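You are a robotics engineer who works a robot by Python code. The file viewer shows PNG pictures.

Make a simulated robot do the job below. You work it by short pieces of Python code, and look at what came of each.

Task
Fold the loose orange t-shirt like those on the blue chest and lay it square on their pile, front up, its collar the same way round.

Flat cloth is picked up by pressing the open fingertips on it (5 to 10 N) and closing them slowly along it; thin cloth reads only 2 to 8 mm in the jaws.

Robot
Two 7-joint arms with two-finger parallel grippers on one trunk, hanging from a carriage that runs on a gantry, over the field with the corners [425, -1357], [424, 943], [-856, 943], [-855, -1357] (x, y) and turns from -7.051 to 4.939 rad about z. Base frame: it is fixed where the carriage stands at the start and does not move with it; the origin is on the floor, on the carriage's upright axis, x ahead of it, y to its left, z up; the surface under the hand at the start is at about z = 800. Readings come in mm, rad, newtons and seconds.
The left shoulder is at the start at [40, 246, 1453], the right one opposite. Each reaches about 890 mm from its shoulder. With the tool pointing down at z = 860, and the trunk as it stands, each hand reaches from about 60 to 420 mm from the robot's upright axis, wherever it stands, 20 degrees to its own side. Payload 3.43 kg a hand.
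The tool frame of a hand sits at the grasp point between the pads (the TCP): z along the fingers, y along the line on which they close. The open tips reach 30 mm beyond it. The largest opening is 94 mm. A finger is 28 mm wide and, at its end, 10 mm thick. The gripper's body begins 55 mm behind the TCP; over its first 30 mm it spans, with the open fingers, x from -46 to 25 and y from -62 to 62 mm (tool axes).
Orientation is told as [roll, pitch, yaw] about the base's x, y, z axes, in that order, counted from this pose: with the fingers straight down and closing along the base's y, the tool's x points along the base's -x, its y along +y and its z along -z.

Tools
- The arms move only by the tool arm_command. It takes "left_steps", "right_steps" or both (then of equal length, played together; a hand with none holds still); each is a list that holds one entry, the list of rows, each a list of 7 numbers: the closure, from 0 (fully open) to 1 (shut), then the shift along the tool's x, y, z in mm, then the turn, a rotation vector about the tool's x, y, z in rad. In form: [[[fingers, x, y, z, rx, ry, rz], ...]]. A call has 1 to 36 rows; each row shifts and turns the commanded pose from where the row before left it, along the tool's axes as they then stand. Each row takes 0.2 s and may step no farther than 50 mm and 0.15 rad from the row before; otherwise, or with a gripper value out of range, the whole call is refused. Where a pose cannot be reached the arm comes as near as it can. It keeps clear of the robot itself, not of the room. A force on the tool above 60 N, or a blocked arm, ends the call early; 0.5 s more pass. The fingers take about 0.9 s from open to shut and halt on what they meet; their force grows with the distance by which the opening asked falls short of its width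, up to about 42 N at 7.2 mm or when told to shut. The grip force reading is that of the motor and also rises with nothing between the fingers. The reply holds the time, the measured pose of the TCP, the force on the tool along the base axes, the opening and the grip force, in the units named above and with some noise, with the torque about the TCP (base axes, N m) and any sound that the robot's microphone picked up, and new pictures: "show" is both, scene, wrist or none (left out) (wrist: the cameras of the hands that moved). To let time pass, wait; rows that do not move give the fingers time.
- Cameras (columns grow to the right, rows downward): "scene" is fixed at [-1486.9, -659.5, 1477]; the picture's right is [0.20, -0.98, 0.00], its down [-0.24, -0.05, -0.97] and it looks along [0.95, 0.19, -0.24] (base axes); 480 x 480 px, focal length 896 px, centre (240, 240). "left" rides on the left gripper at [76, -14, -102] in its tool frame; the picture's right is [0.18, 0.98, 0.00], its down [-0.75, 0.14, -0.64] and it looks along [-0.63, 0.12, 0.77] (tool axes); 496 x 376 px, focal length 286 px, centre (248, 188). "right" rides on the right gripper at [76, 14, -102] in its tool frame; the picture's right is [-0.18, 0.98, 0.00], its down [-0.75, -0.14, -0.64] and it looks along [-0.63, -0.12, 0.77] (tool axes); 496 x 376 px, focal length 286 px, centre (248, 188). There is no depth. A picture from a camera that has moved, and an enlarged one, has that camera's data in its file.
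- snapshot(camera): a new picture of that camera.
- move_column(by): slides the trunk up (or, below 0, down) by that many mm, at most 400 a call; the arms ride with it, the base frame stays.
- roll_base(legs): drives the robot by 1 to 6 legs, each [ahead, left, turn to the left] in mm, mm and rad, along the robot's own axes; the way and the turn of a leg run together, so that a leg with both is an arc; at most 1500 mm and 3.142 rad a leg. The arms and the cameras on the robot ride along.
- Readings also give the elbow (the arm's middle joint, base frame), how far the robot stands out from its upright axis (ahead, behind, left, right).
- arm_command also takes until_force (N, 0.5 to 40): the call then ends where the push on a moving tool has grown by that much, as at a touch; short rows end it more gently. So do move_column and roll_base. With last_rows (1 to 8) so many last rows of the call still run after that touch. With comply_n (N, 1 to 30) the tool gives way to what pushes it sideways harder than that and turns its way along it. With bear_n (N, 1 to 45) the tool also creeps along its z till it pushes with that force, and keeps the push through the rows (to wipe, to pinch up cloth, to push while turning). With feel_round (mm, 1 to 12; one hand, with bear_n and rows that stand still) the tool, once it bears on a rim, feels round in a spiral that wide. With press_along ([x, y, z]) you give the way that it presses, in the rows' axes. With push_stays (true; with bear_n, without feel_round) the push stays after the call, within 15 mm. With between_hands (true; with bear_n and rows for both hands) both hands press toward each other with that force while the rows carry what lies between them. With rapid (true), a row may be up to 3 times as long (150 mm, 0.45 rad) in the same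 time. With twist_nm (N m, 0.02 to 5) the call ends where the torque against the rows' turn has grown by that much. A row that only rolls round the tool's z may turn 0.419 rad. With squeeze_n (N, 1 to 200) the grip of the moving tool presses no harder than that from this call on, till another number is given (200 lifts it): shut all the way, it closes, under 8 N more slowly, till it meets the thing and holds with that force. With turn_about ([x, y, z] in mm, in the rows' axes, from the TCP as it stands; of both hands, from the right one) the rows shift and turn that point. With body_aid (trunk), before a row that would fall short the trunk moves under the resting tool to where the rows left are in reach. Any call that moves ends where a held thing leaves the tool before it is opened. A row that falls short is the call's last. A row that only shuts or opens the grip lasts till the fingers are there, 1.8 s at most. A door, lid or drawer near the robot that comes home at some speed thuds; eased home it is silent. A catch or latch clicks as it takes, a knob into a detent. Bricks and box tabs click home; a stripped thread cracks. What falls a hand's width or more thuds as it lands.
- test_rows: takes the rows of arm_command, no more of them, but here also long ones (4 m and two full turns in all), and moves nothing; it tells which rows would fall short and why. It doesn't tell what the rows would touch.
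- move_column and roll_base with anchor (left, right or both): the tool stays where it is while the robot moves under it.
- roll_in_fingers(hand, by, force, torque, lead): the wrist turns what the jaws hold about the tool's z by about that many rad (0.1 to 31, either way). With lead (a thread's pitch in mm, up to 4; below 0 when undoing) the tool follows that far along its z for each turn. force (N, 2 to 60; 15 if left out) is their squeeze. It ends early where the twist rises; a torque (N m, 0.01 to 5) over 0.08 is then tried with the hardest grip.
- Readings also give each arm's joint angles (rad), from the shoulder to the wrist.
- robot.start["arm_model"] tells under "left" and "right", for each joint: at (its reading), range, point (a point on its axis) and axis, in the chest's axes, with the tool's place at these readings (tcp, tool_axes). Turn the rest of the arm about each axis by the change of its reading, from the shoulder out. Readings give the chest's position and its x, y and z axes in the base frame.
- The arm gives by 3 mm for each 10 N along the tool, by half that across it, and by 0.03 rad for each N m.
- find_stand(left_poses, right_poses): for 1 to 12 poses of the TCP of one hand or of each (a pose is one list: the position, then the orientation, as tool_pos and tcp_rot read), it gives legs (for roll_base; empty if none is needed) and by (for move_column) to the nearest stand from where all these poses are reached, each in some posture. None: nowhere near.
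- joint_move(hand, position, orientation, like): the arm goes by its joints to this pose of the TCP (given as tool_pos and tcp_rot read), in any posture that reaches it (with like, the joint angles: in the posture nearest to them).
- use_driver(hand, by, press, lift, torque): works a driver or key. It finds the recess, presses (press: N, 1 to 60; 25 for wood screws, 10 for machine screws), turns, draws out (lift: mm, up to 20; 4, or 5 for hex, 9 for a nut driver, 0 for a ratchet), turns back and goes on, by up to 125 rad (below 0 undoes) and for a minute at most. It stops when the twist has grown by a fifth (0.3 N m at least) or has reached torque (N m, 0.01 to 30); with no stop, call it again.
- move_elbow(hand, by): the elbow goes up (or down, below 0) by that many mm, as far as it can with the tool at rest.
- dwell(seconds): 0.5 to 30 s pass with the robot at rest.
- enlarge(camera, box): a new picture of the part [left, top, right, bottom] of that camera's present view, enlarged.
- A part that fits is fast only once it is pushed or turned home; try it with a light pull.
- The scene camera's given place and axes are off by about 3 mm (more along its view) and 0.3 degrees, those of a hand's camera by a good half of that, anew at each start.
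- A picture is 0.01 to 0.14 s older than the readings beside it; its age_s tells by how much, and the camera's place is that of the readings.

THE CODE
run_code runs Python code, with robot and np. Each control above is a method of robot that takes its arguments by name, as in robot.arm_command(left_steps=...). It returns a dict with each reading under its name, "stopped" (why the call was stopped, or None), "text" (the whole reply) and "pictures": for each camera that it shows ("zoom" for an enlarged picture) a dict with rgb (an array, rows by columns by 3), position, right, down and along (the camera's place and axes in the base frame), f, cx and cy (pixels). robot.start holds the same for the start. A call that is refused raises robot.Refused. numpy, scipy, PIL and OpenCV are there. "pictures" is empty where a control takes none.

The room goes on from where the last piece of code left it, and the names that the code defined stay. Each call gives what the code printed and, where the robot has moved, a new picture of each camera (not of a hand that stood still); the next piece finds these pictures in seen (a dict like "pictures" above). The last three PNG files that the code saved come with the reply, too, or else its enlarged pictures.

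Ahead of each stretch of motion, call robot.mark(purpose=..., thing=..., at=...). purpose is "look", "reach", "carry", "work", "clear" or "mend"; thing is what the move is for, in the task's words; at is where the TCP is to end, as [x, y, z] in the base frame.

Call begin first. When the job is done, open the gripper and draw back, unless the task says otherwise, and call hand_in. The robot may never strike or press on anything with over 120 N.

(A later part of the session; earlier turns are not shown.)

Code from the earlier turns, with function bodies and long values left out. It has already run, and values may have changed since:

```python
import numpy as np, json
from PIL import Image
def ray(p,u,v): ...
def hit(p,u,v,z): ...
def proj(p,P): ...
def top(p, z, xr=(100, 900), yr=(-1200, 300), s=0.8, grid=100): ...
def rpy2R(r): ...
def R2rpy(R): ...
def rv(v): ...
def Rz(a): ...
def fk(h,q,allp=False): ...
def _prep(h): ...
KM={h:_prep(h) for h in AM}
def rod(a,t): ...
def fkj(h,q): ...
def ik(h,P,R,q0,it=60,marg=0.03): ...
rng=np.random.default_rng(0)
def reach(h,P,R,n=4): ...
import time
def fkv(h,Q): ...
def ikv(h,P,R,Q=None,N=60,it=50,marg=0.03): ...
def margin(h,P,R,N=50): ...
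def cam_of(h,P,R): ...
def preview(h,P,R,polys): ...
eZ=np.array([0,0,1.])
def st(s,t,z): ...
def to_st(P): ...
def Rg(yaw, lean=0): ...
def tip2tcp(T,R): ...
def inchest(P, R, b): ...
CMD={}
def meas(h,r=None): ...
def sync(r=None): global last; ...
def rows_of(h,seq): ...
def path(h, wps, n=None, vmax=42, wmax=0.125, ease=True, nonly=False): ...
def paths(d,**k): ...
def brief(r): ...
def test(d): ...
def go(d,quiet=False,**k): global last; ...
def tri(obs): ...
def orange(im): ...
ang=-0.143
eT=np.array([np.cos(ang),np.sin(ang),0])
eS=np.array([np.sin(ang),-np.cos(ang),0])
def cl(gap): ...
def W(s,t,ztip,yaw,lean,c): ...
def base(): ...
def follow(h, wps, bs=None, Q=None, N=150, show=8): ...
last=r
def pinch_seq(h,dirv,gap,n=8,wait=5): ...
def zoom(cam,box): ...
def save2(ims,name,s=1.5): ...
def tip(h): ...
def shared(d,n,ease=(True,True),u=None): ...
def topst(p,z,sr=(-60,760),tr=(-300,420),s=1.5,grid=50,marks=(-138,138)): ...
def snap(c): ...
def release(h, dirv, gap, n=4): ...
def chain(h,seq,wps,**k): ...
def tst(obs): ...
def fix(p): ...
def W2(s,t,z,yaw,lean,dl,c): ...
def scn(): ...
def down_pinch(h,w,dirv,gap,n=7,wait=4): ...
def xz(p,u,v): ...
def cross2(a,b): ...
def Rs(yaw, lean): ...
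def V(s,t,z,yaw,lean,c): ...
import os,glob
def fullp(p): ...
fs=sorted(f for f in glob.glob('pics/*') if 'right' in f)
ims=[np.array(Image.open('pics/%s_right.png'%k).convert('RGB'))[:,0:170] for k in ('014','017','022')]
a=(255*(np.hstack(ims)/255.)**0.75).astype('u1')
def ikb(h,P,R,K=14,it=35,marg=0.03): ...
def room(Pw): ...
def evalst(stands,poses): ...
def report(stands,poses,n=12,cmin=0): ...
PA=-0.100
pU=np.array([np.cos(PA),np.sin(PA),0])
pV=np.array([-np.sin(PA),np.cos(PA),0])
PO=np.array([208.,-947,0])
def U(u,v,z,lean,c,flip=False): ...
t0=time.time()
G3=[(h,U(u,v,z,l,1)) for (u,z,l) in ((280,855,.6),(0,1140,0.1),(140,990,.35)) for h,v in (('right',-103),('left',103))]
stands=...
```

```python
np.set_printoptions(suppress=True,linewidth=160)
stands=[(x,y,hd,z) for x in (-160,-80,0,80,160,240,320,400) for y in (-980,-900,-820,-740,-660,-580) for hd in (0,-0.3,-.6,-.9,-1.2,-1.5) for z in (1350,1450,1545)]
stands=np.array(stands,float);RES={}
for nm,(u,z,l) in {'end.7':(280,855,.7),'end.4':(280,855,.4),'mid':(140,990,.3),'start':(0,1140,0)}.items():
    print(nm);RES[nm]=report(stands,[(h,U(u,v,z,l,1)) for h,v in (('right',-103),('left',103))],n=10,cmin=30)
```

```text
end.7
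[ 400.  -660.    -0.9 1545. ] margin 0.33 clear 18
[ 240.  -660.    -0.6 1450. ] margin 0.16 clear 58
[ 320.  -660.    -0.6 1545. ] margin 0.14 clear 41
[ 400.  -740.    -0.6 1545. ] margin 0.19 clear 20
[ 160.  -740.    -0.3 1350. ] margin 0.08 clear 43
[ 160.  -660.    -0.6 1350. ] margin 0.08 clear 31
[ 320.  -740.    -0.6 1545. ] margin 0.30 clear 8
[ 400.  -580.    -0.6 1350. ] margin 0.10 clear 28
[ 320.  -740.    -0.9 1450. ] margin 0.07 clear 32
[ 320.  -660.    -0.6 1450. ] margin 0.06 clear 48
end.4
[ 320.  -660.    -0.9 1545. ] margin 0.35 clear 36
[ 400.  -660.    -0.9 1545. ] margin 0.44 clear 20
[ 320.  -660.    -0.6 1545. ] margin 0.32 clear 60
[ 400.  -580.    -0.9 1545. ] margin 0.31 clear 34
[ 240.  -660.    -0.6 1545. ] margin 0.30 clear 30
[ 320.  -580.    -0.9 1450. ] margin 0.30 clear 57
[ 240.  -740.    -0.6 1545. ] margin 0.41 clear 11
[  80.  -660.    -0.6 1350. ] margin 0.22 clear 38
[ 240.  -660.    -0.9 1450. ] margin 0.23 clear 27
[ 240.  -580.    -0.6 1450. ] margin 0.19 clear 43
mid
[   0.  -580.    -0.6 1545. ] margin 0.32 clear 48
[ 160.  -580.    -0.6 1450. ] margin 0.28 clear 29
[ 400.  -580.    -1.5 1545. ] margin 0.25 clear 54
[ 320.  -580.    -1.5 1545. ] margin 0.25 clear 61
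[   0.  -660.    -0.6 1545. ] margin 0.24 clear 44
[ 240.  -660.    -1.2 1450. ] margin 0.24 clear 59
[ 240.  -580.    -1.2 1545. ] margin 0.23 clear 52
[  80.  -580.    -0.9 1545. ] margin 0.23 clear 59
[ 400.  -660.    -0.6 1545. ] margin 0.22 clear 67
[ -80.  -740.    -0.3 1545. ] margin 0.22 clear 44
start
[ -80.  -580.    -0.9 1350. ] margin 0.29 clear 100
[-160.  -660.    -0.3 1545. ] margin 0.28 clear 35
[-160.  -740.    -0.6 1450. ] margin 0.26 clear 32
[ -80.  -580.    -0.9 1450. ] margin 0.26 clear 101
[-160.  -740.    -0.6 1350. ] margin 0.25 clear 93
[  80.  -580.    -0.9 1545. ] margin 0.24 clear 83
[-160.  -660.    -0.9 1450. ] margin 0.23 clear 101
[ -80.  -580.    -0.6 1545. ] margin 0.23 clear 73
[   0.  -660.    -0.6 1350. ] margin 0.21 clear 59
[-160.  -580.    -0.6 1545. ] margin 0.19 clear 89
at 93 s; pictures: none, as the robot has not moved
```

```python
TL,TR=-88,117
def pairV(s,z,l): return [('left',V(s,TL,z,ang,l,1)),('right',V(s,TR,z,ang,l,1))]
st1=np.array([(x,y,hd,z) for x in (80,140,200,260,320) for y in (-480,-400,-320,-240,-160) for hd in (0,.25,.5,.75,1.0) for z in (1450,1513,1545)],float)
print('G1');report(st1,pairV(30,805,0)+pairV(300,1060,.3)+pairV(30,880,0),n=10,cmin=30)
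st2=np.array([(x,y,hd,z) for x in (20,80,140,200,260,320) for y in (-820,-760,-700,-640,-580,-520) for hd in (0,.25,.5,.75,1.0) for z in (1450,1513,1545)],float)
print('G2');report(st2,pairV(610,825,.7)+pairV(650,808,.2)+pairV(370,1140,0)+pairV(300,1060,.3),n=10,cmin=30)
print('G3a');st3=np.array([(x,y,hd,1545) for x in (-120,-60,0,60,120) for y in (-700,-660,-620,-580,-540) for hd in (-.5,-.65,-.8,-.95)],float)
pairU=lambda u,z,l:[(h,U(u,v,z,l,1)) for h,v in (('right',-103),('left',103))]
report(st3,pairU(0,1140,0)+pairU(160,970,.3),n=8,cmin=30)
print('G3b');st4=np.array([(x,y,hd,1545) for x in (260,300,340,380,420) for y in (-740,-700,-660,-620,-580) for hd in (-.5,-.65,-.8,-.95)],float)
report(st4,pairU(280,855,.65)+pairU(160,970,.3),n=8,cmin=30);
```

```text
G1
[ 200. -160.    1. 1545.] margin 0.05 clear 65
[ 260. -320.    1. 1545.] margin 0.05 clear 68
[ 200. -240.    1. 1545.] margin 0.05 clear 120
[ 320. -320.    1. 1545.] margin 0.05 clear 115
[ 320.   -240.      0.25 1450.  ] margin 0.05 clear 125
[ 140.   -160.      0.75 1545.  ] margin 0.04 clear 137
[ 200. -320.    1. 1545.] margin 0.04 clear 120
[ 140.   -160.      0.25 1450.  ] margin 0.03 clear 151
[ 140. -240.    1. 1513.] margin 0.03 clear 120
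[ 260.   -480.      0.25 1513.  ] margin -1.00 clear 285
G2
[ 260. -760.    1. 1513.] margin 0.30 clear 51
[ 260. -700.    1. 1545.] margin 0.29 clear 52
[ 260. -820.    1. 1513.] margin 0.28 clear 68
[ 260.   -640.      0.75 1545.  ] margin 0.27 clear 71
[  80.   -700.      0.75 1450.  ] margin 0.25 clear 157
[ 260.   -700.      0.75 1545.  ] margin 0.22 clear 85
[ 140. -820.    1. 1513.] margin 0.21 clear 148
[ 260. -820.    1. 1450.] margin 0.20 clear 51
[ 200. -820.    1. 1513.] margin 0.20 clear 107
[ 200.   -700.      0.75 1513.  ] margin 0.20 clear 135
G3a
[   0.   -620.     -0.65 1545.  ] margin 0.26 clear 45
[  60.  -620.    -0.8 1545. ] margin 0.20 clear 47
[  60.   -580.     -0.65 1545.  ] margin 0.15 clear 36
[ 120.   -540.     -0.95 1545.  ] margin 0.12 clear 78
[ 120.   -580.     -0.95 1545.  ] margin 0.10 clear 58
[  60.   -540.     -0.65 1545.  ] margin 0.10 clear 55
[ 120.  -580.    -0.8 1545. ] margin 0.09 clear 58
[  60.  -580.    -0.8 1545. ] margin 0.09 clear 72
G3b
[ 380.  -620.    -0.8 1545. ] margin 0.18 clear 22
[ 420.   -620.     -0.95 1545.  ] margin 0.21 clear 19
[ 340.   -620.     -0.65 1545.  ] margin 0.08 clear 46
[ 420.  -580.    -0.8 1545. ] margin 0.04 clear 54
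[ 260.  -660.    -0.5 1545. ] margin 0.03 clear 59
[ 420.  -620.    -0.8 1545. ] margin 0.18 clear 13
[ 420.   -620.     -0.65 1545.  ] margin 0.03 clear 23
[ 380.  -660.    -0.8 1545. ] margin 0.20 clear 0
at 93 s; pictures: none, as the robot has not moved
```

```python
for D,a in ((230,180),(300,150)):
    sa=np.array([(x,y,hd,z) for x in (160,220,280,340) for y in (-480,-430,-380,-330,-280) for hd in (.5,.7,.9,1.1) for z in (1480,1545)],float)
    sb=sa+np.r_[D*eS[:2],0,0]
    m1,c1=evalst(sa,pairV(30,805,0)+pairV(30+a,805+.95*a,.15)+pairV(30,880,0))
    m2,c2=evalst(sb,pairV(610,825,.7)+pairV(650,808,.2)+pairV(370,1140,0))
    m=np.minimum(m1,m2);c=np.minimum(c1,c2);print(D,a)
    for i in np.argsort(-(m+np.minimum(c-30,0)/100))[:8]: print(sa[i],sb[i][:2].round(),'%.2f %.2f %.0f %.0f'%(m1[i],m2[i],c1[i],c2[i]))
```

```text
230 180
[ 220.  -330.     1.1 1480. ] [ 187. -558.] 0.14 0.04 48 457
[ 220.  -330.     0.9 1480. ] [ 187. -558.] 0.20 0.03 28 457
[ 280.  -330.     0.7 1480. ] [ 247. -558.] 0.08 0.08 16 46
[ 220.  -380.     1.1 1480. ] [ 187. -608.] 0.24 0.05 1 43
[ 280.  -280.     0.7 1480. ] [ 247. -508.] 0.15 0.07 -3 30
[ 280.  -330.     0.9 1480. ] [ 247. -558.] 0.22 0.17 -26 15
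[ 280.  -430.     1.1 1480. ] [ 247. -658.] 0.26 0.13 -23 16
[ 340.  -380.     1.1 1545. ] [ 307. -608.] 0.22 0.18 50 -31
300 150
[ 220.  -330.     0.9 1480. ] [ 177. -627.] 0.26 0.17 34 93
[ 280.  -330.     0.9 1480. ] [ 237. -627.] 0.30 0.15 34 36
[ 220.  -280.     0.7 1480. ] [ 177. -577.] 0.13 0.13 62 144
[ 160.  -330.     0.9 1480. ] [ 117. -627.] 0.27 0.08 87 142
[ 280.  -280.     0.9 1480. ] [ 237. -577.] 0.28 0.11 50 25
[ 160.  -280.     0.7 1480. ] [ 117. -577.] 0.17 0.03 105 457
[ 220.  -280.     0.9 1480. ] [ 177. -577.] 0.27 0.06 24 88
[ 280.  -330.     0.7 1480. ] [ 237. -627.] 0.13 0.10 16 61
at 93 s; pictures: none, as the robot has not moved
```

```python
ikb.__defaults__=(30,35,0.03)
D,a=300,160
sa=np.array([(x,y,hd,1513) for x in (180,220,260) for y in (-380,-345,-310) for hd in (.8,.9,1.0,1.1)],float)
sb=sa+np.r_[D*eS[:2],0,0]
m1,c1=evalst(sa,pairV(30,805,0)+pairV(30+a,805+.95*a,.15)+pairV(30,880,0))
m2,c2=evalst(sb,pairV(610,825,.75)+pairV(650,808,.2)+pairV(380,1130,0))
m=np.minimum(m1,m2);c=np.minimum(c1,c2)
for i in np.argsort(-(m+np.minimum(c-30,0)/100))[:8]: print(sa[i],sb[i][:2].round(),'%.2f %.2f %.0f %.0f'%(m1[i],m2[i],c1[i],c2[i]))
st3=np.array([(x,y,hd,1513) for x in (-60,0,60) for y in (-660,-620,-580) for hd in (-.5,-.65,-.8)],float)
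report(st3,pairU(0,1140,0)+pairU(170,960,.3),n=5,cmin=30)
st4=np.array([(x,y,hd,1513) for x in (240,280,320,360,400) for y in (-700,-660,-620) for hd in (-.5,-.65,-.8)],float)
report(st4,pairU(280,855,.65)+pairU(170,960,.3),n=8,cmin=30);
```

```text
[ 220.  -310.     0.8 1513. ] [ 177. -607.] 0.15 0.11 41 101
[ 220.  -310.     0.9 1513. ] [ 177. -607.] 0.34 0.08 26 81
[ 220.  -380.     1.1 1513. ] [ 177. -677.] 0.21 0.16 18 80
[ 220. -345.    1. 1513.] [ 177. -642.] 0.34 0.13 19 77
[ 260.  -310.     0.8 1513. ] [ 217. -607.] 0.26 0.20 12 69
[ 260.  -345.     0.9 1513. ] [ 217. -642.] 0.25 0.24 2 65
[ 220. -310.    1. 1513.] [ 177. -607.] 0.32 0.05 12 64
[ 220.  -345.     1.1 1513. ] [ 177. -642.] 0.25 0.09 8 61
[  60.  -620.    -0.8 1513. ] margin 0.21 clear 46
[  60.   -620.     -0.65 1513.  ] margin 0.18 clear 41
[   0.   -660.     -0.65 1513.  ] margin 0.22 clear 26
[ -60.  -620.    -0.5 1513. ] margin 0.17 clear 43
[   0.   -580.     -0.65 1513.  ] margin 0.16 clear 67
[ 360.  -620.    -0.8 1513. ] margin 0.13 clear 5
[ 400.  -620.    -0.8 1513. ] margin 0.17 clear -3
[ 280.   -620.     -0.65 1513.  ] margin 0.15 clear -2
[ 320.   -620.     -0.65 1513.  ] margin 0.16 clear -11
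[ 320.  -660.    -0.8 1513. ] margin 0.32 clear -27
[ 360.   -620.     -0.65 1513.  ] margin 0.16 clear -20
[ 280.   -660.     -0.65 1513.  ] margin 0.32 clear -41
[ 400.   -620.     -0.65 1513.  ] margin 0.15 clear -26
at 93 s; pictures: none, as the robot has not moved
```

```python
print(last['right_elbow'],last['left_elbow'],last['stands out'],base())
b0=np.array(base());b1=np.array([220,-345,0.92,1513])
E=inchest(last['right_elbow'],np.eye(3),b0)[0];print(E)
print((Rz(b1[2])@E+b1[[0,1,3]]).round())
wl=[V(30,TL,880,ang,0,0),V(30,TL,805,ang,0,0),V(190,TL,957,ang,.15,0),V(490,TL,957,ang,.15,0),V(610,TL,825,ang,.75,0),V(650,TL,808,ang,.2,0),V(380,TL,1130,ang,0,0)]
wr=[(w[0]+(TR-TL)*eT,w[1],0) for w in wl]
b2=b1+np.r_[300*eS[:2],0,0];bs=[b1]*3+[b2]*4
follow('left',wl,bs);print();follow('right',wr,bs);
```

```text
[498.0, -749.9, 1370.0] [224.0, -30.0, 1194.0] [330.0, 140.0, 370.0, 580.0] (297.4, -239.5, np.float64(0.005499944542673213), 1513.1)
[ 197.78980845 -511.49556369 -143.1       ]
[ 747. -498. 1370.]
0.03 [ 0.52  0.17 -0.88  1.08 -1.14 -1.02  0.78] [ 226.  279. -283.] -> [ 1.45  0.31 -1.71  1.86 -1.44 -0.16  2.05]
0.03 [ 0.91  0.22 -1.62  1.1  -1.07 -0.48  1.28] [ 305.  289. -209.] -> [ 1.45  0.31 -1.71  1.86 -1.44 -0.16  2.05]
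0.03 [ 1.2   0.1  -2.21  1.18 -0.82 -0.11  1.67] [ 350.  254. -141.] -> [ 1.45  0.31 -1.71  1.86 -1.44 -0.16  2.05]
0.03 [ 0.72  0.22 -1.26  1.07 -1.15 -0.73  1.06] [ 270.  291. -247.] -> [ 1.45  0.31 -1.71  1.86 -1.44 -0.16  2.05]
0.03 [ 1.34 -0.04 -2.54  1.23 -0.6   0.05  1.93] [ 363.  215. -103.] -> [ 1.45  0.31 -1.71  1.86 -1.44 -0.16  2.05]
-0.94 [ 0.14 -0.05 -0.43  1.28 -0.06 -1.43 -0.58] [ 114.  215. -331.] -> [ 0.1   0.05 -0.63  2.    0.24 -1.98 -0.64]
-0.94 [ 0.24  0.03 -0.45  1.21 -0.68 -1.37  0.05] [ 146.  241. -323.] -> [ 0.02 -0.06 -0.48  2.01 -0.1  -1.98 -0.48]
-0.94 [ 0.15 -0.25 -0.35  1.18  0.84 -1.33 -1.49] [ 117.  151. -318.] -> [ 0.06  0.02 -0.57  2.01  0.11 -1.98 -0.57]

-0.99 [ 0.43 -0.23 -0.13  0.84  0.53 -1.26  0.77] [ 207. -165. -285.] -> [ 1.33 -0.14  2.54  0.06  1.44  1.05 -0.51]
-0.99 [ 1.08  0.05 -1.94  0.64 -0.95 -0.   -2.97] [ 335. -235. -170.] -> [ 1.74  0.43 -2.09  1.68 -1.11  0.1  -2.41]
-0.99 [ 0.41 -0.11 -0.24  0.91  0.03 -1.33  1.29] [ 201. -201. -296.] -> [ 0.22 -0.1  -0.16  1.8  -0.14 -1.98  1.37]
-0.99 [ 0.84  0.09 -1.11  0.56 -1.04 -0.63  2.75] [ 303. -248. -215.] -> [ 0.22 -0.11 -0.14  1.8  -0.18 -1.98  1.4 ]
-0.99 [ 0.5  -0.   -0.35  0.83 -0.56 -1.25  1.91] [ 227. -235. -284.] -> [ 1.42 -0.18 -1.55  0.06 -1.44 -0.06  2.92]
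-0.99 [ 0.72  0.08 -0.78  0.63 -0.96 -0.9   2.51] [ 282. -253. -240.] -> [ 0.22 -0.11 -0.14  1.8  -0.19 -1.98  1.4 ]
-0.99 [ 1.18  0.02 -2.26  0.73 -0.8   0.19 -2.72] [ 345. -229. -149.] -> [ 1.74  0.43 -2.09  1.68 -1.11  0.1  -2.41]
-0.99 [ 0.54 -0.36  0.14  0.7   0.86 -1.06  0.33] [ 230. -132. -258.] -> [ 1.33 -0.14  2.54  0.06  1.44  1.05 -0.51]
at 93 s; pictures: none, as the robot has not moved
```

```python
wl=[V(30,TL,880,ang,0,0),V(30,TL,805,ang,0,0),V(190,TL,957,ang,.15,0),V(490,TL,957,ang,.15,0),V(610,TL,825,ang,.75,0),V(650,TL,808,ang,.2,0),V(500,TL,980,ang,.3,0),V(390,TL,1130,ang,.4,0)]
wr=[(w[0]+(TR-TL)*eT,w[1],0) for w in wl]
for b1 in [(230,-310,0.9,1513),(220,-335,0.9,1480),(250,-320,0.85,1500)]:
    b1=np.array(b1,float);b2=b1+np.r_[300*eS[:2],0,0];bs=[b1]*3+[b2]*5
    print(b1);follow('left',wl,bs,show=3);follow('right',wr,bs,show=3)
```

```text
[ 230.  -310.     0.9 1513. ]
-0.93 [ 0.46  0.2  -0.9   1.2  -1.18 -1.05  0.9 ] [ 207.  290. -293.] -> [ 0.32  0.34 -1.12  2.15  0.09 -1.98 -0.02]
-0.93 [ 0.05 -0.18 -0.47  1.31  0.79 -1.38 -1.35] [  84.  172. -329.] -> [ 0.25  0.3  -1.02  2.15 -0.09 -1.98  0.05]
-0.93 [ 0.17  0.06 -0.49  1.31 -0.78 -1.38  0.21] [ 125.  252. -329.] -> [ 0.32  0.34 -1.12  2.15  0.09 -1.98 -0.02]
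0.10 [ 0.3  -0.05 -0.27  1.08 -0.15 -1.38  1.46] [ 169. -220. -314.] -> [-0.07 -0.3   0.05  2.16 -0.31 -1.75  1.22]
0.03 [ 0.29 -0.13 -0.24  1.07  0.26 -1.37  1.05] [ 164. -195. -313.] -> [-0.07 -0.21 -0.05  2.16 -0.06 -1.75  1.1 ]
0.03 [ 0.38 -0.33 -0.01  0.92  0.89 -1.18  0.33] [ 187. -137. -286.] -> [-0.07 -0.21 -0.05  2.16 -0.06 -1.75  1.1 ]
[ 220.  -335.     0.9 1480. ]
-0.93 [ 0.61  0.23 -1.01  1.2  -1.32 -0.92  1.09] [ 246.  298. -266.] -> [ 0.33  0.35 -1.04  2.17  0.14 -1.98 -0.14]
-0.93 [ 0.17 -0.37 -0.27  1.21  1.31 -1.25 -1.99] [ 123.  116. -303.] -> [ 0.21  0.27 -0.88  2.17 -0.14 -1.98 -0.03]
-0.93 [ 0.09 -0.05 -0.46  1.43  0.16 -1.53 -0.74] [  97.  215. -334.] -> [ 0.21  0.28 -0.89  2.17 -0.12 -1.98 -0.04]
0.11 [ 0.37 -0.07 -0.25  1.07 -0.23 -1.44  1.53] [ 191. -215. -304.] -> [ 0.05 -0.28  0.02  2.12 -0.26 -1.84  1.23]
0.03 [ 0.36 -0.15 -0.25  1.06  0.33 -1.44  1.01] [ 186. -189. -302.] -> [ 0.05 -0.23 -0.04  2.13 -0.13 -1.84  1.17]
0.03 [ 0.39 -0.22 -0.21  0.99  0.66 -1.38  0.68] [ 193. -167. -293.] -> [ 0.05 -0.23 -0.04  2.13 -0.12 -1.84  1.17]
[ 250.   -320.      0.85 1500.  ]
-0.93 [ 0.22  0.17 -0.49  1.36 -1.2  -1.31  0.66] [ 140.  287. -323.] -> [ 0.15  0.39 -0.92  2.26 -0.1  -1.98  0.05]
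-0.93 [ 0.1   0.09 -0.36  1.42 -0.94 -1.43  0.29] [ 103.  265. -334.] -> [ 0.15  0.39 -0.92  2.26 -0.1  -1.98  0.05]
-0.93 [-0.03 -0.01 -0.42  1.52  0.21 -1.49 -0.78] [  58.  232. -339.] -> [ 0.12  0.36 -0.87  2.26 -0.18 -1.98  0.07]
0.14 [ 0.32 -0.11 -0.35  1.06 -0.08 -1.4   1.44] [ 175. -200. -309.] -> [-0.04 -0.18 -0.17  2.14 -0.08 -1.77  1.2 ]
0.03 [ 0.32 -0.2  -0.32  1.03  0.42 -1.38  0.94] [ 172. -170. -305.] -> [-0.02 -0.11 -0.24  2.14  0.1  -1.77  1.12]
0.03 [ 0.36 -0.06 -0.36  1.03 -0.39 -1.38  1.74] [ 187. -214. -305.] -> [-0.03 -0.37  0.03  2.13 -0.58 -1.79  1.43]
at 93 s; pictures: none, as the robot has not moved
```

```python
b1=np.array([235,-315,0.88,1513.]);b0=np.array(base())
wR=V(30,TR,850,ang,0,0);wL=V(30,TL,850,ang,0,0)
Pm=np.array([705,-345,975.]);Rm=rpy2R([0,0,ang-b1[2]+b0[2]])
Q,ok,ps=ikv('right',*inchest(Pm,Rm,b0),Q=np.array([[0.1,0.1,-0.27,1.6,-0.15,-1.6,1.4]]));print(Q.round(2),ok,ps[0,3])
robot.mark(purpose='reach',thing='hem of the orange t-shirt',at=wR[0].round().tolist())
r=robot.joint_move(hand='right',position=Pm.tolist(),orientation=R2rpy(Rm).tolist(),like=Q[0].tolist());sync(r);brief(r);print(r['right_elbow'],r['stands out'])
def drive(bt,**k):
    b=np.array(base());dh=bt[2]-b[2];dw=np.array([bt[0]-b[0],bt[1]-b[1],0]);dl=Rz(-b[2])@dw
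    if abs(dh)>1e-3:   # a leg with a turn is an arc
        A=np.array([[np.sin(dh),-(1-np.cos(dh))],[1-np.cos(dh),np.sin(dh)]])/dh;dl[:2]=np.linalg.solve(A,dl[:2])
    r=robot.roll_base(legs=[[float(dl[0]),float(dl[1]),float(dh)]],**k);sync(r);brief(r);print(np.round(base(),3),'elbows',r['left_elbow'],r['right_elbow']);return r
if r['stopped'] is None and abs(r['right_elbow'][1]-b0[1])<400: r=drive(b1)
```

```text
[[-0.01 -0.01 -0.33  1.63 -0.11 -1.63  1.47]] [ True] [  67.82189927 -234.21653039 -338.9203503 ]
t 95.7 stopped: None
  left [ 578.7   28.5 1009.6] [ 0.002  0.002 -1.712] F [-1.3, -0.5, -0.4] gap 46.4 gf 0.0 q [-0.43 -0.13  0.19  2.12 -0.32 -1.68 -1.62]
  right [ 705.1 -344.9  974.6] [ 0.002  0.    -1.021] F [-1.6, -0.7, -0.2] gap 44.8 gf 0.1 q [-0.   -0.01 -0.31  1.63 -0.21 -1.63  1.55]
[367.0, -471.9, 1174.0] [460.0, 140.0, 370.0, 310.0]
t 98.5 stopped: None
  left [ 213.6   73.7 1009.6] [ 0.002  0.002 -0.848] F [-0.3, -0.2, -1.2] gap 46.4 gf 0.1 q [-0.43 -0.13  0.19  2.12 -0.32 -1.68 -1.62]
  right [580.  -72.5 975. ] [ 0.002 -0.002 -0.155] F [-0.1, -0.8, -1.3] gap 44.8 gf 0.0 q [-0.   -0.01 -0.31  1.63 -0.21 -1.63  1.54]
[ 235.2  -314.1     0.87 1512.8 ] elbows [28.0, -234.0, 1194.0] [457.0, -412.0, 1174.0]
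at 98 s; pictures: scene, right, left
```

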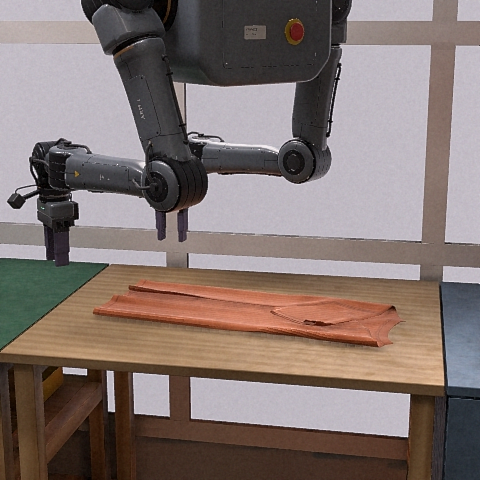

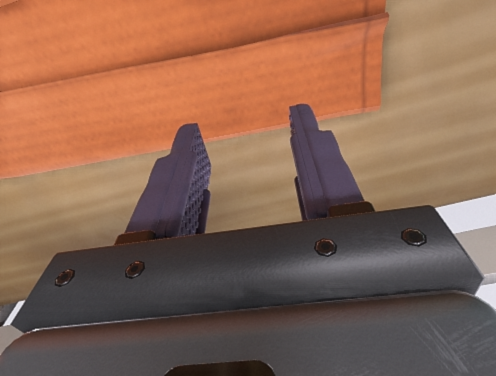

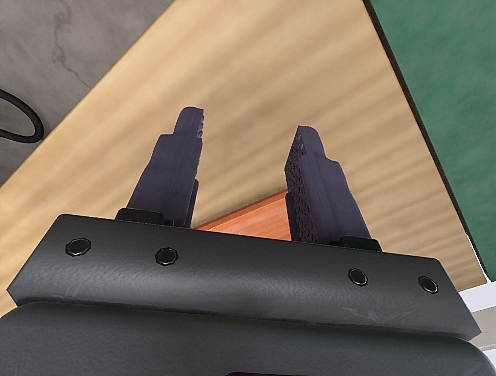

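```python
TL,TR=-84,112
g=50
d=paths({'left':[V(20,TL-10,890,ang,-.06,cl(g)),V(20,TL,826,ang,-.098,cl(g))],'right':[V(22,TR,880,ang,-.06,cl(g)),V(20,TR,826,ang,-.098,cl(g))]},vmax=36)
test({'left':[V(20,TL,880,ang,-.1,0),V(20,TL,802,ang,-.1,0),V(40,TL,802,ang,-.1,0),V(200,TL,965,ang,.15,0)],'right':[V(20,TR,880,ang,-.1,0),V(20,TR,802,ang,-.1,0),V(40,TR,802,ang,-.1,0),V(200,TR,965,ang,.15,0)]})
if 'every row' in test(d)['text']:
    r=go(d);print(r['left_elbow'],r['right_elbow'])
    save2([topst(snap('left'),804,(-40,120),(-160,0),4,grid=20),topst(snap('right'),804,(-40,120),(40,200),4,grid=20)],'a.png',1)
```

```text
right hand would fall short: row 2 (row 2: the arm is stretched; short by 17.0 mm and 0.0 rad; another posture of the arm reaches the last pose; with body_aid the robot looks for a place from which the rows are in reach)
every row is in reach
left dev 0.6 mm 0.004 rad
right dev 0.6 mm 0.006 rad
t 101.1 stopped: None
  left [437.1  50.8 855.3] [-0.098  0.    -0.147] F [-1.1, 0.8, -2.2] gap 49.4 gf 0.1 q [ 0.11 -0.11 -0.29  1.12  0.   -1.33 -0.72]
  right [630.5  22.8 855.9] [-0.094 -0.004 -0.141] F [0.6, -1.4, -1.4] gap 50.9 gf 0.0 q [ 0.59 -0.17 -0.34  0.44 -0.09 -1.13  1.46]
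[152.0, -103.0, 1183.0] [533.0, -239.0, 1253.0]
at 101 s; pictures: scene, right, left, a.png
```

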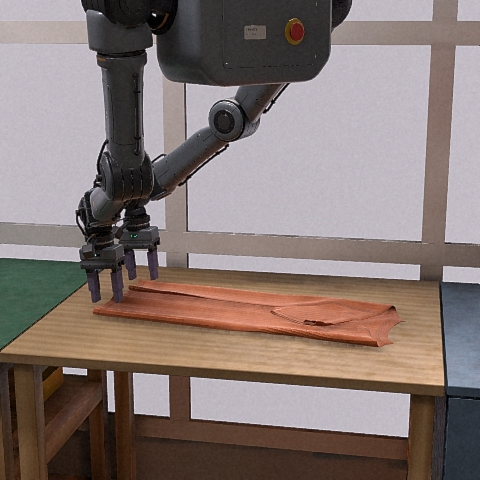

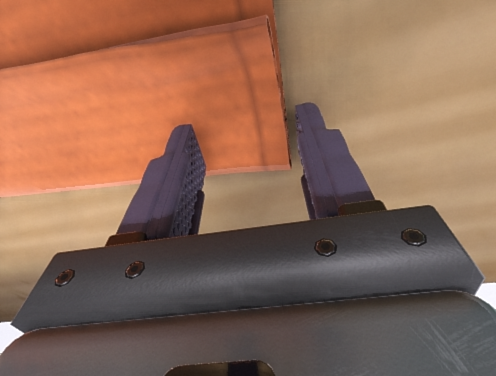

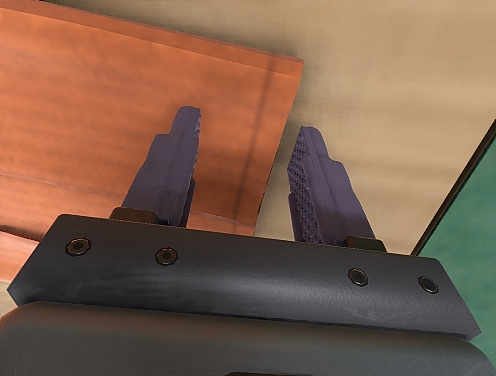

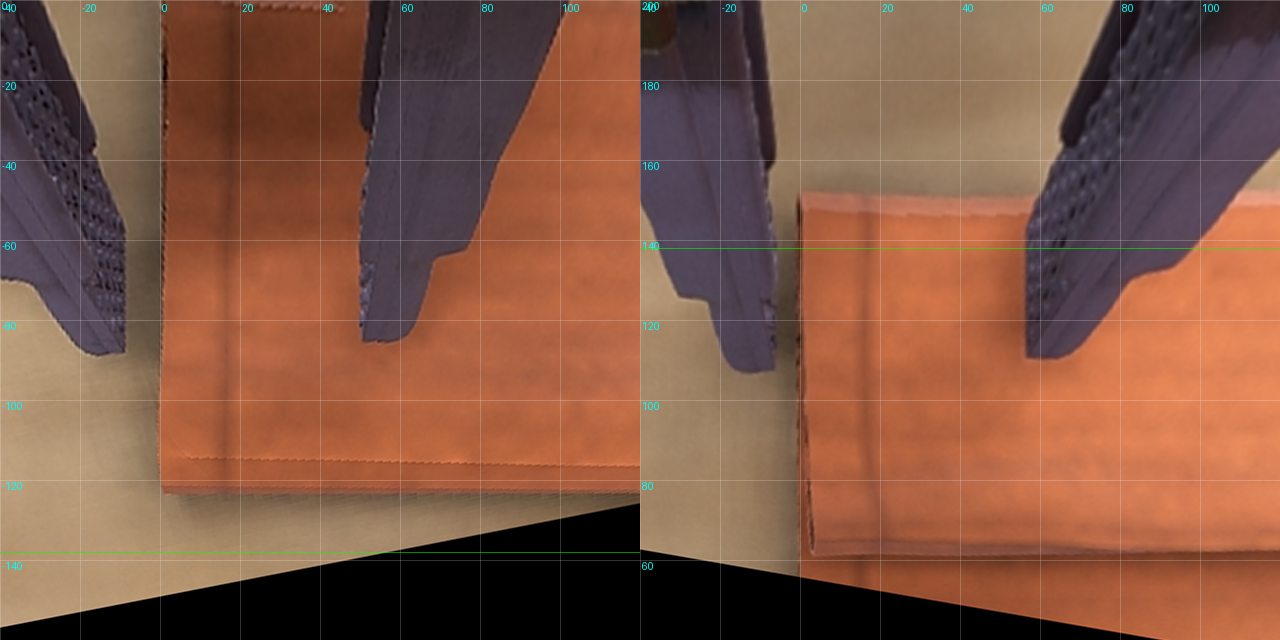

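```python
r=robot.move_column(by=-40,anchor='both');sync(r);brief(r)
r=go(paths({'left':[V(21,TL,807,ang,-.098,cl(g))],'right':[V(20,TR,807,ang,-.098,cl(g))]},vmax=15))
def pinch2(h,dirv,gap,gend,n=9,wait=4,extra=0):
    # close with the inner finger (toward dirv) staying put; extra makes up for the arm's give
    P,R=CMD[h];y=R[:,1]*np.sign(R[:,1]@dirv);seq=[(P,R,cl(gap))]*wait;step=gap/n
    for k in range(1,n+2):
        gg=max(0,gap-step*k);done=min(gap-gend,step*(k-1))
        seq.append((P+y*done/2+dirv*extra*min(1,k/2),R,cl(gg)))
    return seq+[seq[-1]]*2
r=go({'left':pinch2('left',eS,g,9,extra=2),'right':pinch2('right',eS,g,9,extra=2)},bear_n=9)
print(to_st(tip('left')),to_st(tip('right')))
save2([zoom('left',[150,20,350,172])['rgb'],zoom('right',[150,20,350,172])['rgb']],'a.png')
save2([zoom('scene',[85,260,165,340])['rgb']],'b.png',2)
```

```text
t 102.3 stopped: None
  left [436.9  50.7 856.3] [-0.096  0.    -0.147] F [-1.7, -1.3, -1.7] gap 49.4 gf 0.1 q [ 0.07 -0.1  -0.3   1.29  0.04 -1.45 -0.74]
  right [631.   23.2 856.5] [-0.094 -0.004 -0.141] F [0.2, 1.3, 0.4] gap 50.9 gf 0.0 q [ 0.48 -0.12 -0.35  0.76 -0.16 -1.34  1.53]
left dev 0.7 mm 0.005 rad
right dev 1.6 mm 0.005 rad
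t 103.2 stopped: None
  left [437.   50.7 836.7] [-0.096  0.    -0.138] F [-1.4, 0.1, -0.1] gap 49.4 gf 0.1 q [ 0.09 -0.11 -0.3   1.22  0.04 -1.4  -0.74]
  right [629.9  22.5 835.8] [-0.098  0.005 -0.141] F [-0.5, 0.3, 0.5] gap 50.9 gf 0.1 q [ 0.52 -0.14 -0.34  0.63 -0.13 -1.26  1.49]
left dev 6.0 mm 0.006 rad
right dev 6.3 mm 0.005 rad
t 106.6 stopped: None
  left [435.6  30.1 833.6] [-0.096  0.002 -0.138] F [-1.6, 1.7, 8.2] gap 8.4 gf 23.3 q [ 0.05 -0.11 -0.34  1.25  0.05 -1.39 -0.71]
  right [627.8   3.4 833. ] [-0.094  0.002 -0.14 ] F [-2.2, 2.8, 9.5] gap 8.4 gf 24.2 q [ 0.42 -0.1  -0.35  0.78 -0.14 -1.3   1.49]
[ 40.89586846 -82.36725905 803.73819359] [ 39.87248998 111.67009696 803.13250217]
at 107 s; pictures: scene, right, left, a.png, b.png
```

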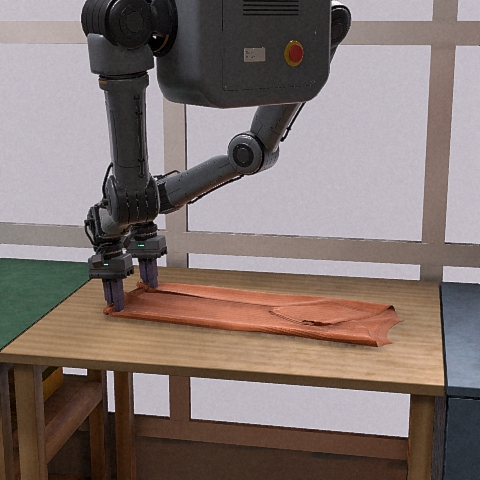

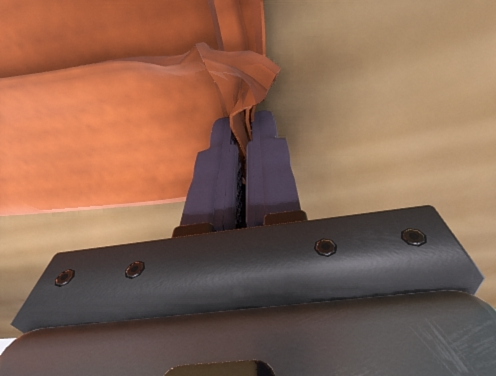

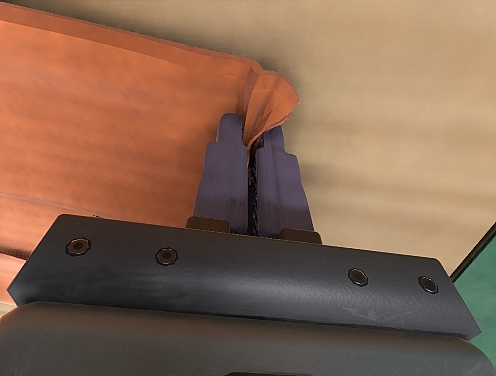

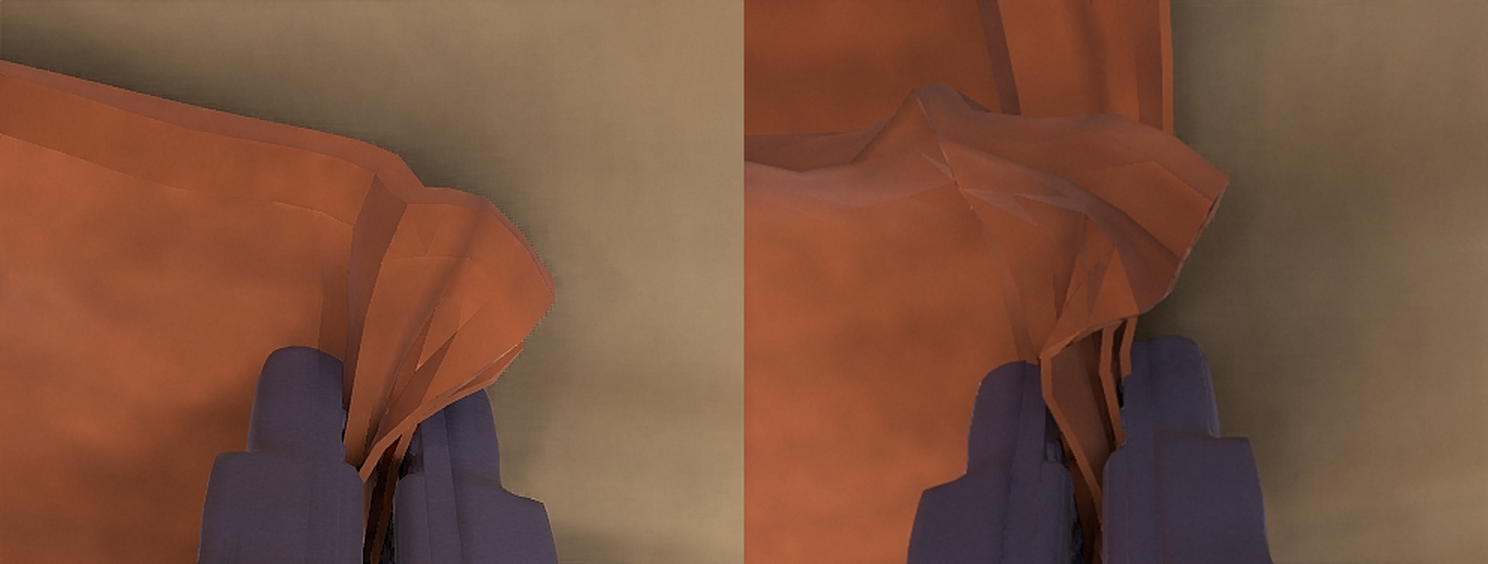

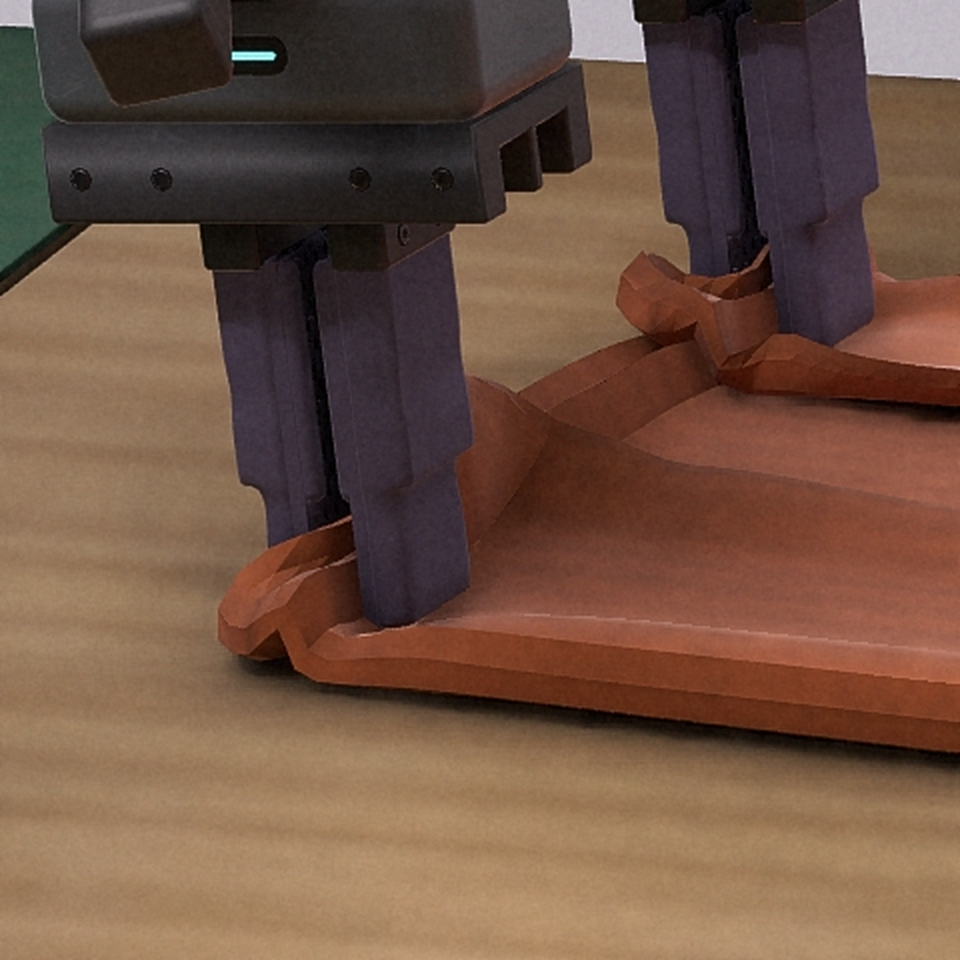

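```python
tl,tr=-82.5,111.7
def pairW(s,z,l,c=1,dt=0): return {'left':V(s,tl+dt,z,ang,l,c),'right':V(s,tr+dt,z,ang,l,c)}
def multi(*ps): return {h:[p[h] for p in ps] for h in ('left','right')}
d=shared(multi(pairW(70,845,-.05),pairW(140,915,.08),pairW(215,985,.2)),13,u=[0,.6,1.7,2.8])
robot.mark(purpose='work',thing='fold the orange t-shirt in half, hem to collar',at=V(615,tr,828,ang,.75,1)[0].round().tolist())
if 'every row' in test(d)['text']:
    r=go(d);print(r['left_elbow'],r['right_elbow'])
    save2([zoom('scene',[80,180,260,360])['rgb'],zoom('scene',[230,260,410,400])['rgb']],'b.png')
```

```text
every row is in reach
left dev 5.7 mm 0.005 rad
right dev 3.9 mm 0.012 rad
t 110.1 stopped: None
  left [ 406.4 -153.7 1010.4] [ 0.195  0.    -0.141] F [0.6, 0.2, -2.2] gap 7.6 gf 21.0 q [ 0.06  0.2  -1.12  1.99 -0.21 -1.86  0.32]
  right [ 600.5 -181.1 1011.6] [ 0.19   0.005 -0.147] F [-0.2, -0.9, -1.0] gap 7.6 gf 23.1 q [-0.36 -0.18  0.05  2.16 -0.29 -1.64  1.18]
[64.0, -75.0, 1137.0] [348.0, -473.0, 1150.0]
at 110 s; pictures: scene, right, left, b.png
```

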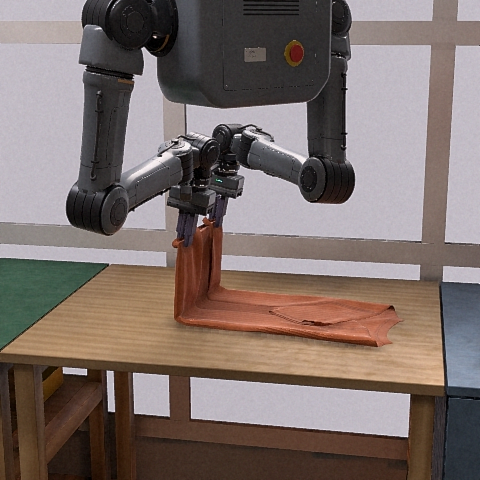

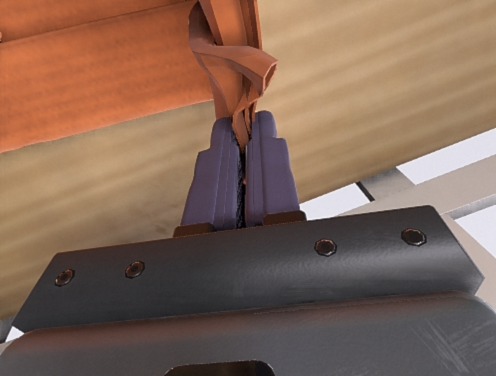

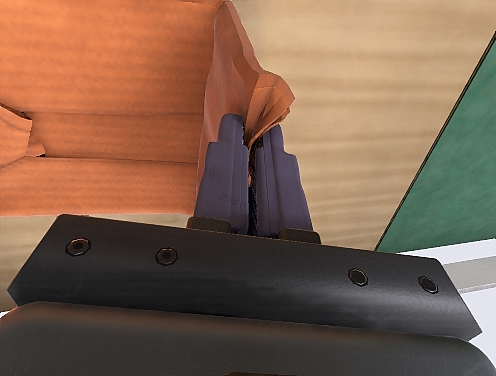

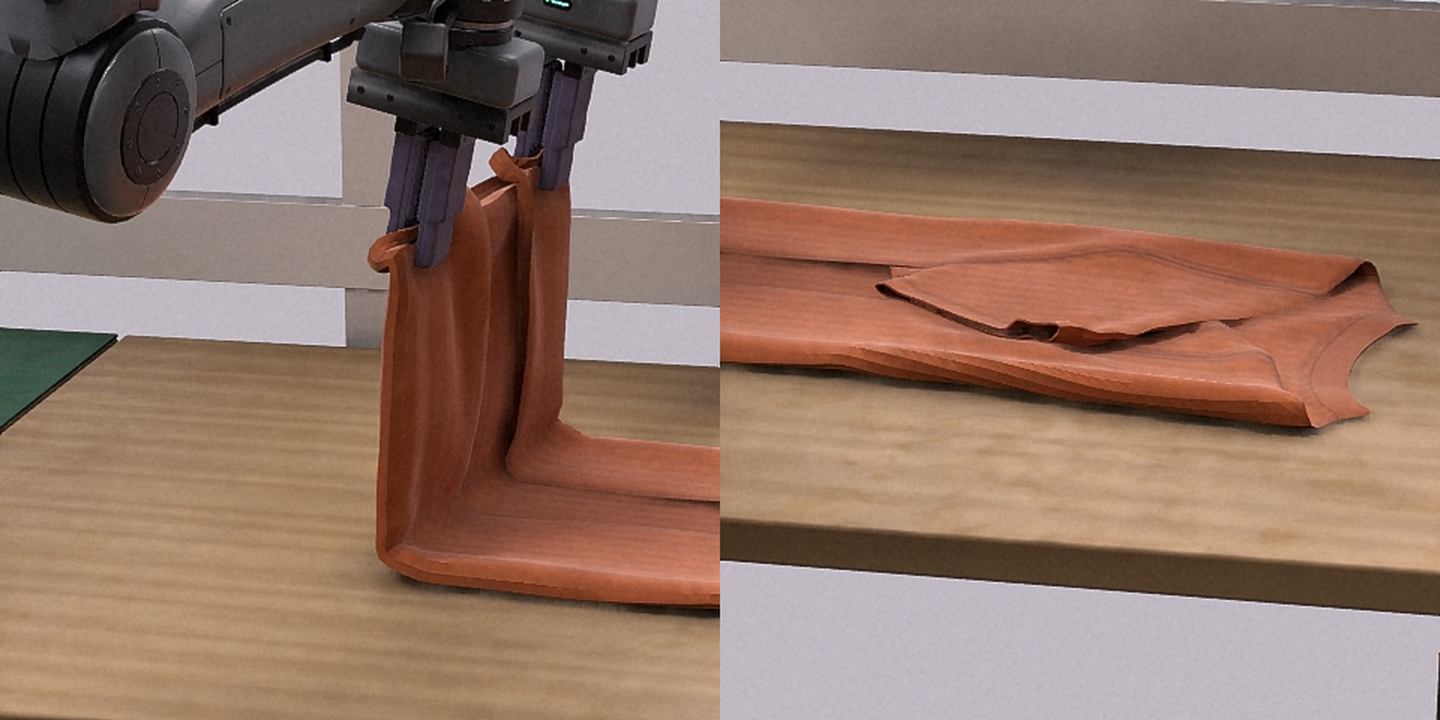

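```python
b=np.array(base());r=drive(b+np.r_[150*eS[:2],0,0])
print(to_st(tip('left')),to_st(tip('right')))
save2([zoom('scene',[160,200,340,380])['rgb'],zoom('scene',[230,260,410,400])['rgb']],'b.png')
```

```text
t 112.7 stopped: None
  left [ 386.4 -299.9 1010.1] [ 0.194  0.    -0.14 ] F [-0.3, -0.5, -1.5] gap 7.6 gf 20.7 q [ 0.05  0.2  -1.12  1.99 -0.21 -1.86  0.31]
  right [ 580.6 -327.1 1011.8] [ 0.19   0.005 -0.145] F [-1.1, -0.5, -0.1] gap 7.6 gf 22.9 q [-0.36 -0.15  0.02  2.16 -0.2  -1.64  1.14]
[ 215.4   -461.       0.873 1473.   ] elbows [43.0, -223.0, 1137.0] [334.0, -625.0, 1149.0]
[365.87979855 -84.00774287 980.66277163] [365.24360142 111.96778015 982.3402412 ]
at 113 s; pictures: scene, right, left, b.png
```

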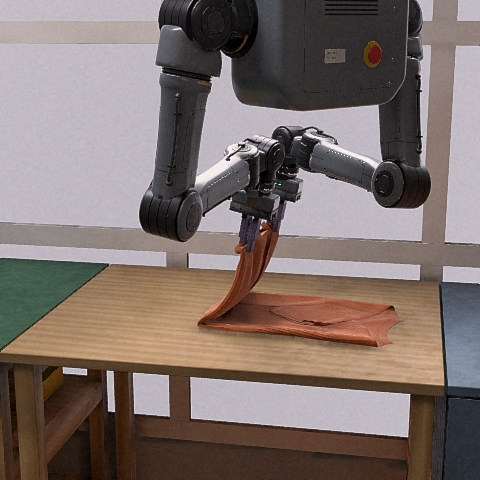

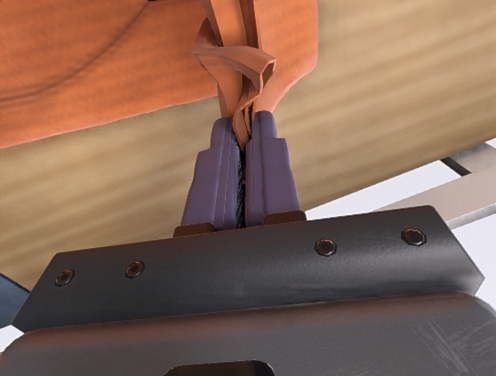

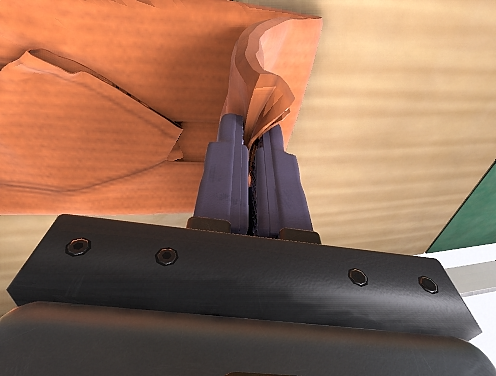

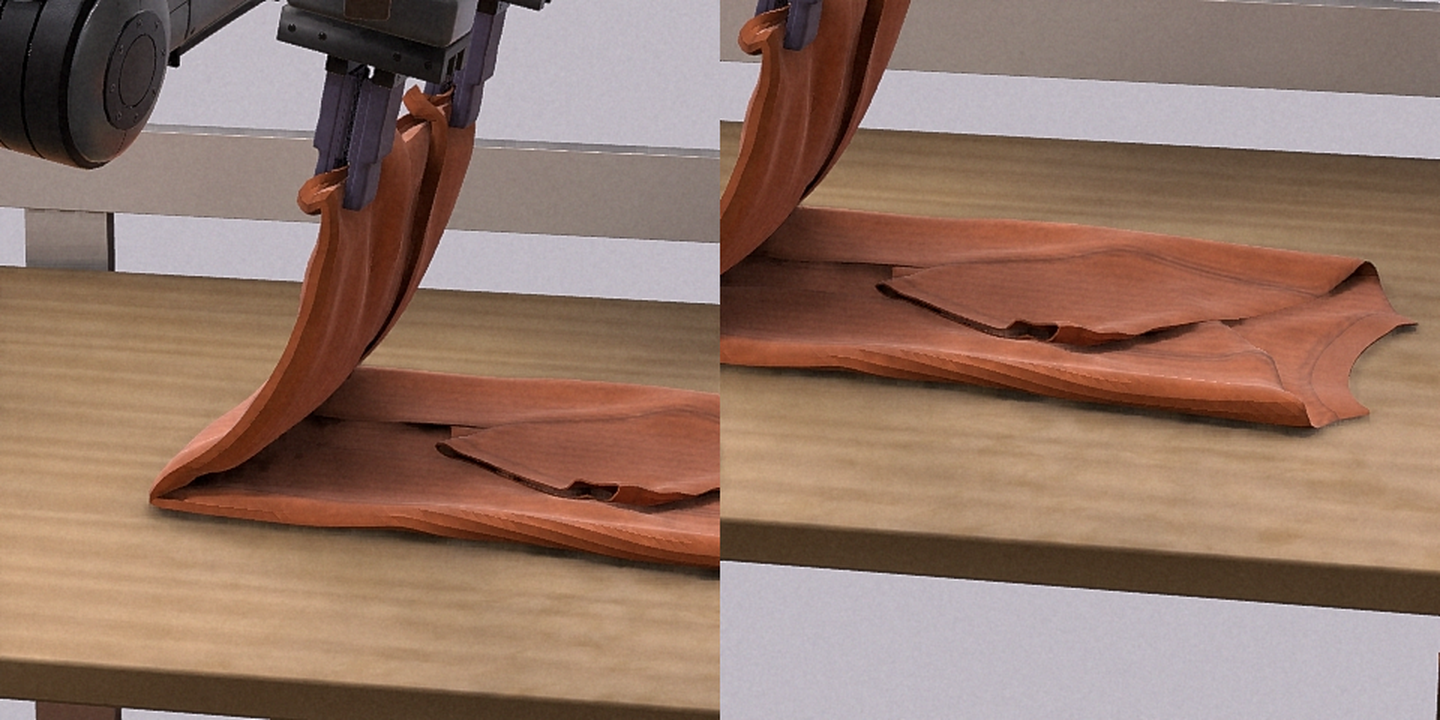

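```python
r=robot.move_column(by=40);sync(r)
b=np.array(base());r=drive(b+np.r_[150*eS[:2],0,0])
print(to_st(tip('left')),to_st(tip('right')))
a=fix(zoom('scene',[200,200,380,380]));b_=fix(zoom('scene',[230,260,410,400]));save2([a['rgb'],b_['rgb']],'b.png')
save2([topst(snap('left'),806,(280,740),(-180,220),1.6),topst(snap('right'),806,(280,740),(-180,220),1.6)],'a.png',1)
```

```text
t 115.9 stopped: None
  left [ 366.3 -448.8 1049.6] [ 0.194 -0.002 -0.14 ] F [0.7, 0.0, -1.5] gap 7.6 gf 21.0 q [ 0.05  0.2  -1.12  1.99 -0.21 -1.86  0.31]
  right [ 560.4 -475.9 1051.8] [ 0.19   0.005 -0.145] F [-0.8, -1.3, -1.5] gap 7.6 gf 23.0 q [-0.36 -0.15  0.02  2.16 -0.21 -1.64  1.14]
[ 195.3   -609.8      0.873 1512.8  ] elbows [23.0, -371.0, 1176.0] [314.0, -774.0, 1189.0]
[ 516.12430037  -82.62350115 1020.16283051] [ 515.40355189  113.17991712 1022.3402412 ]
at 117 s; pictures: scene, right, left, b.png, a.png
```

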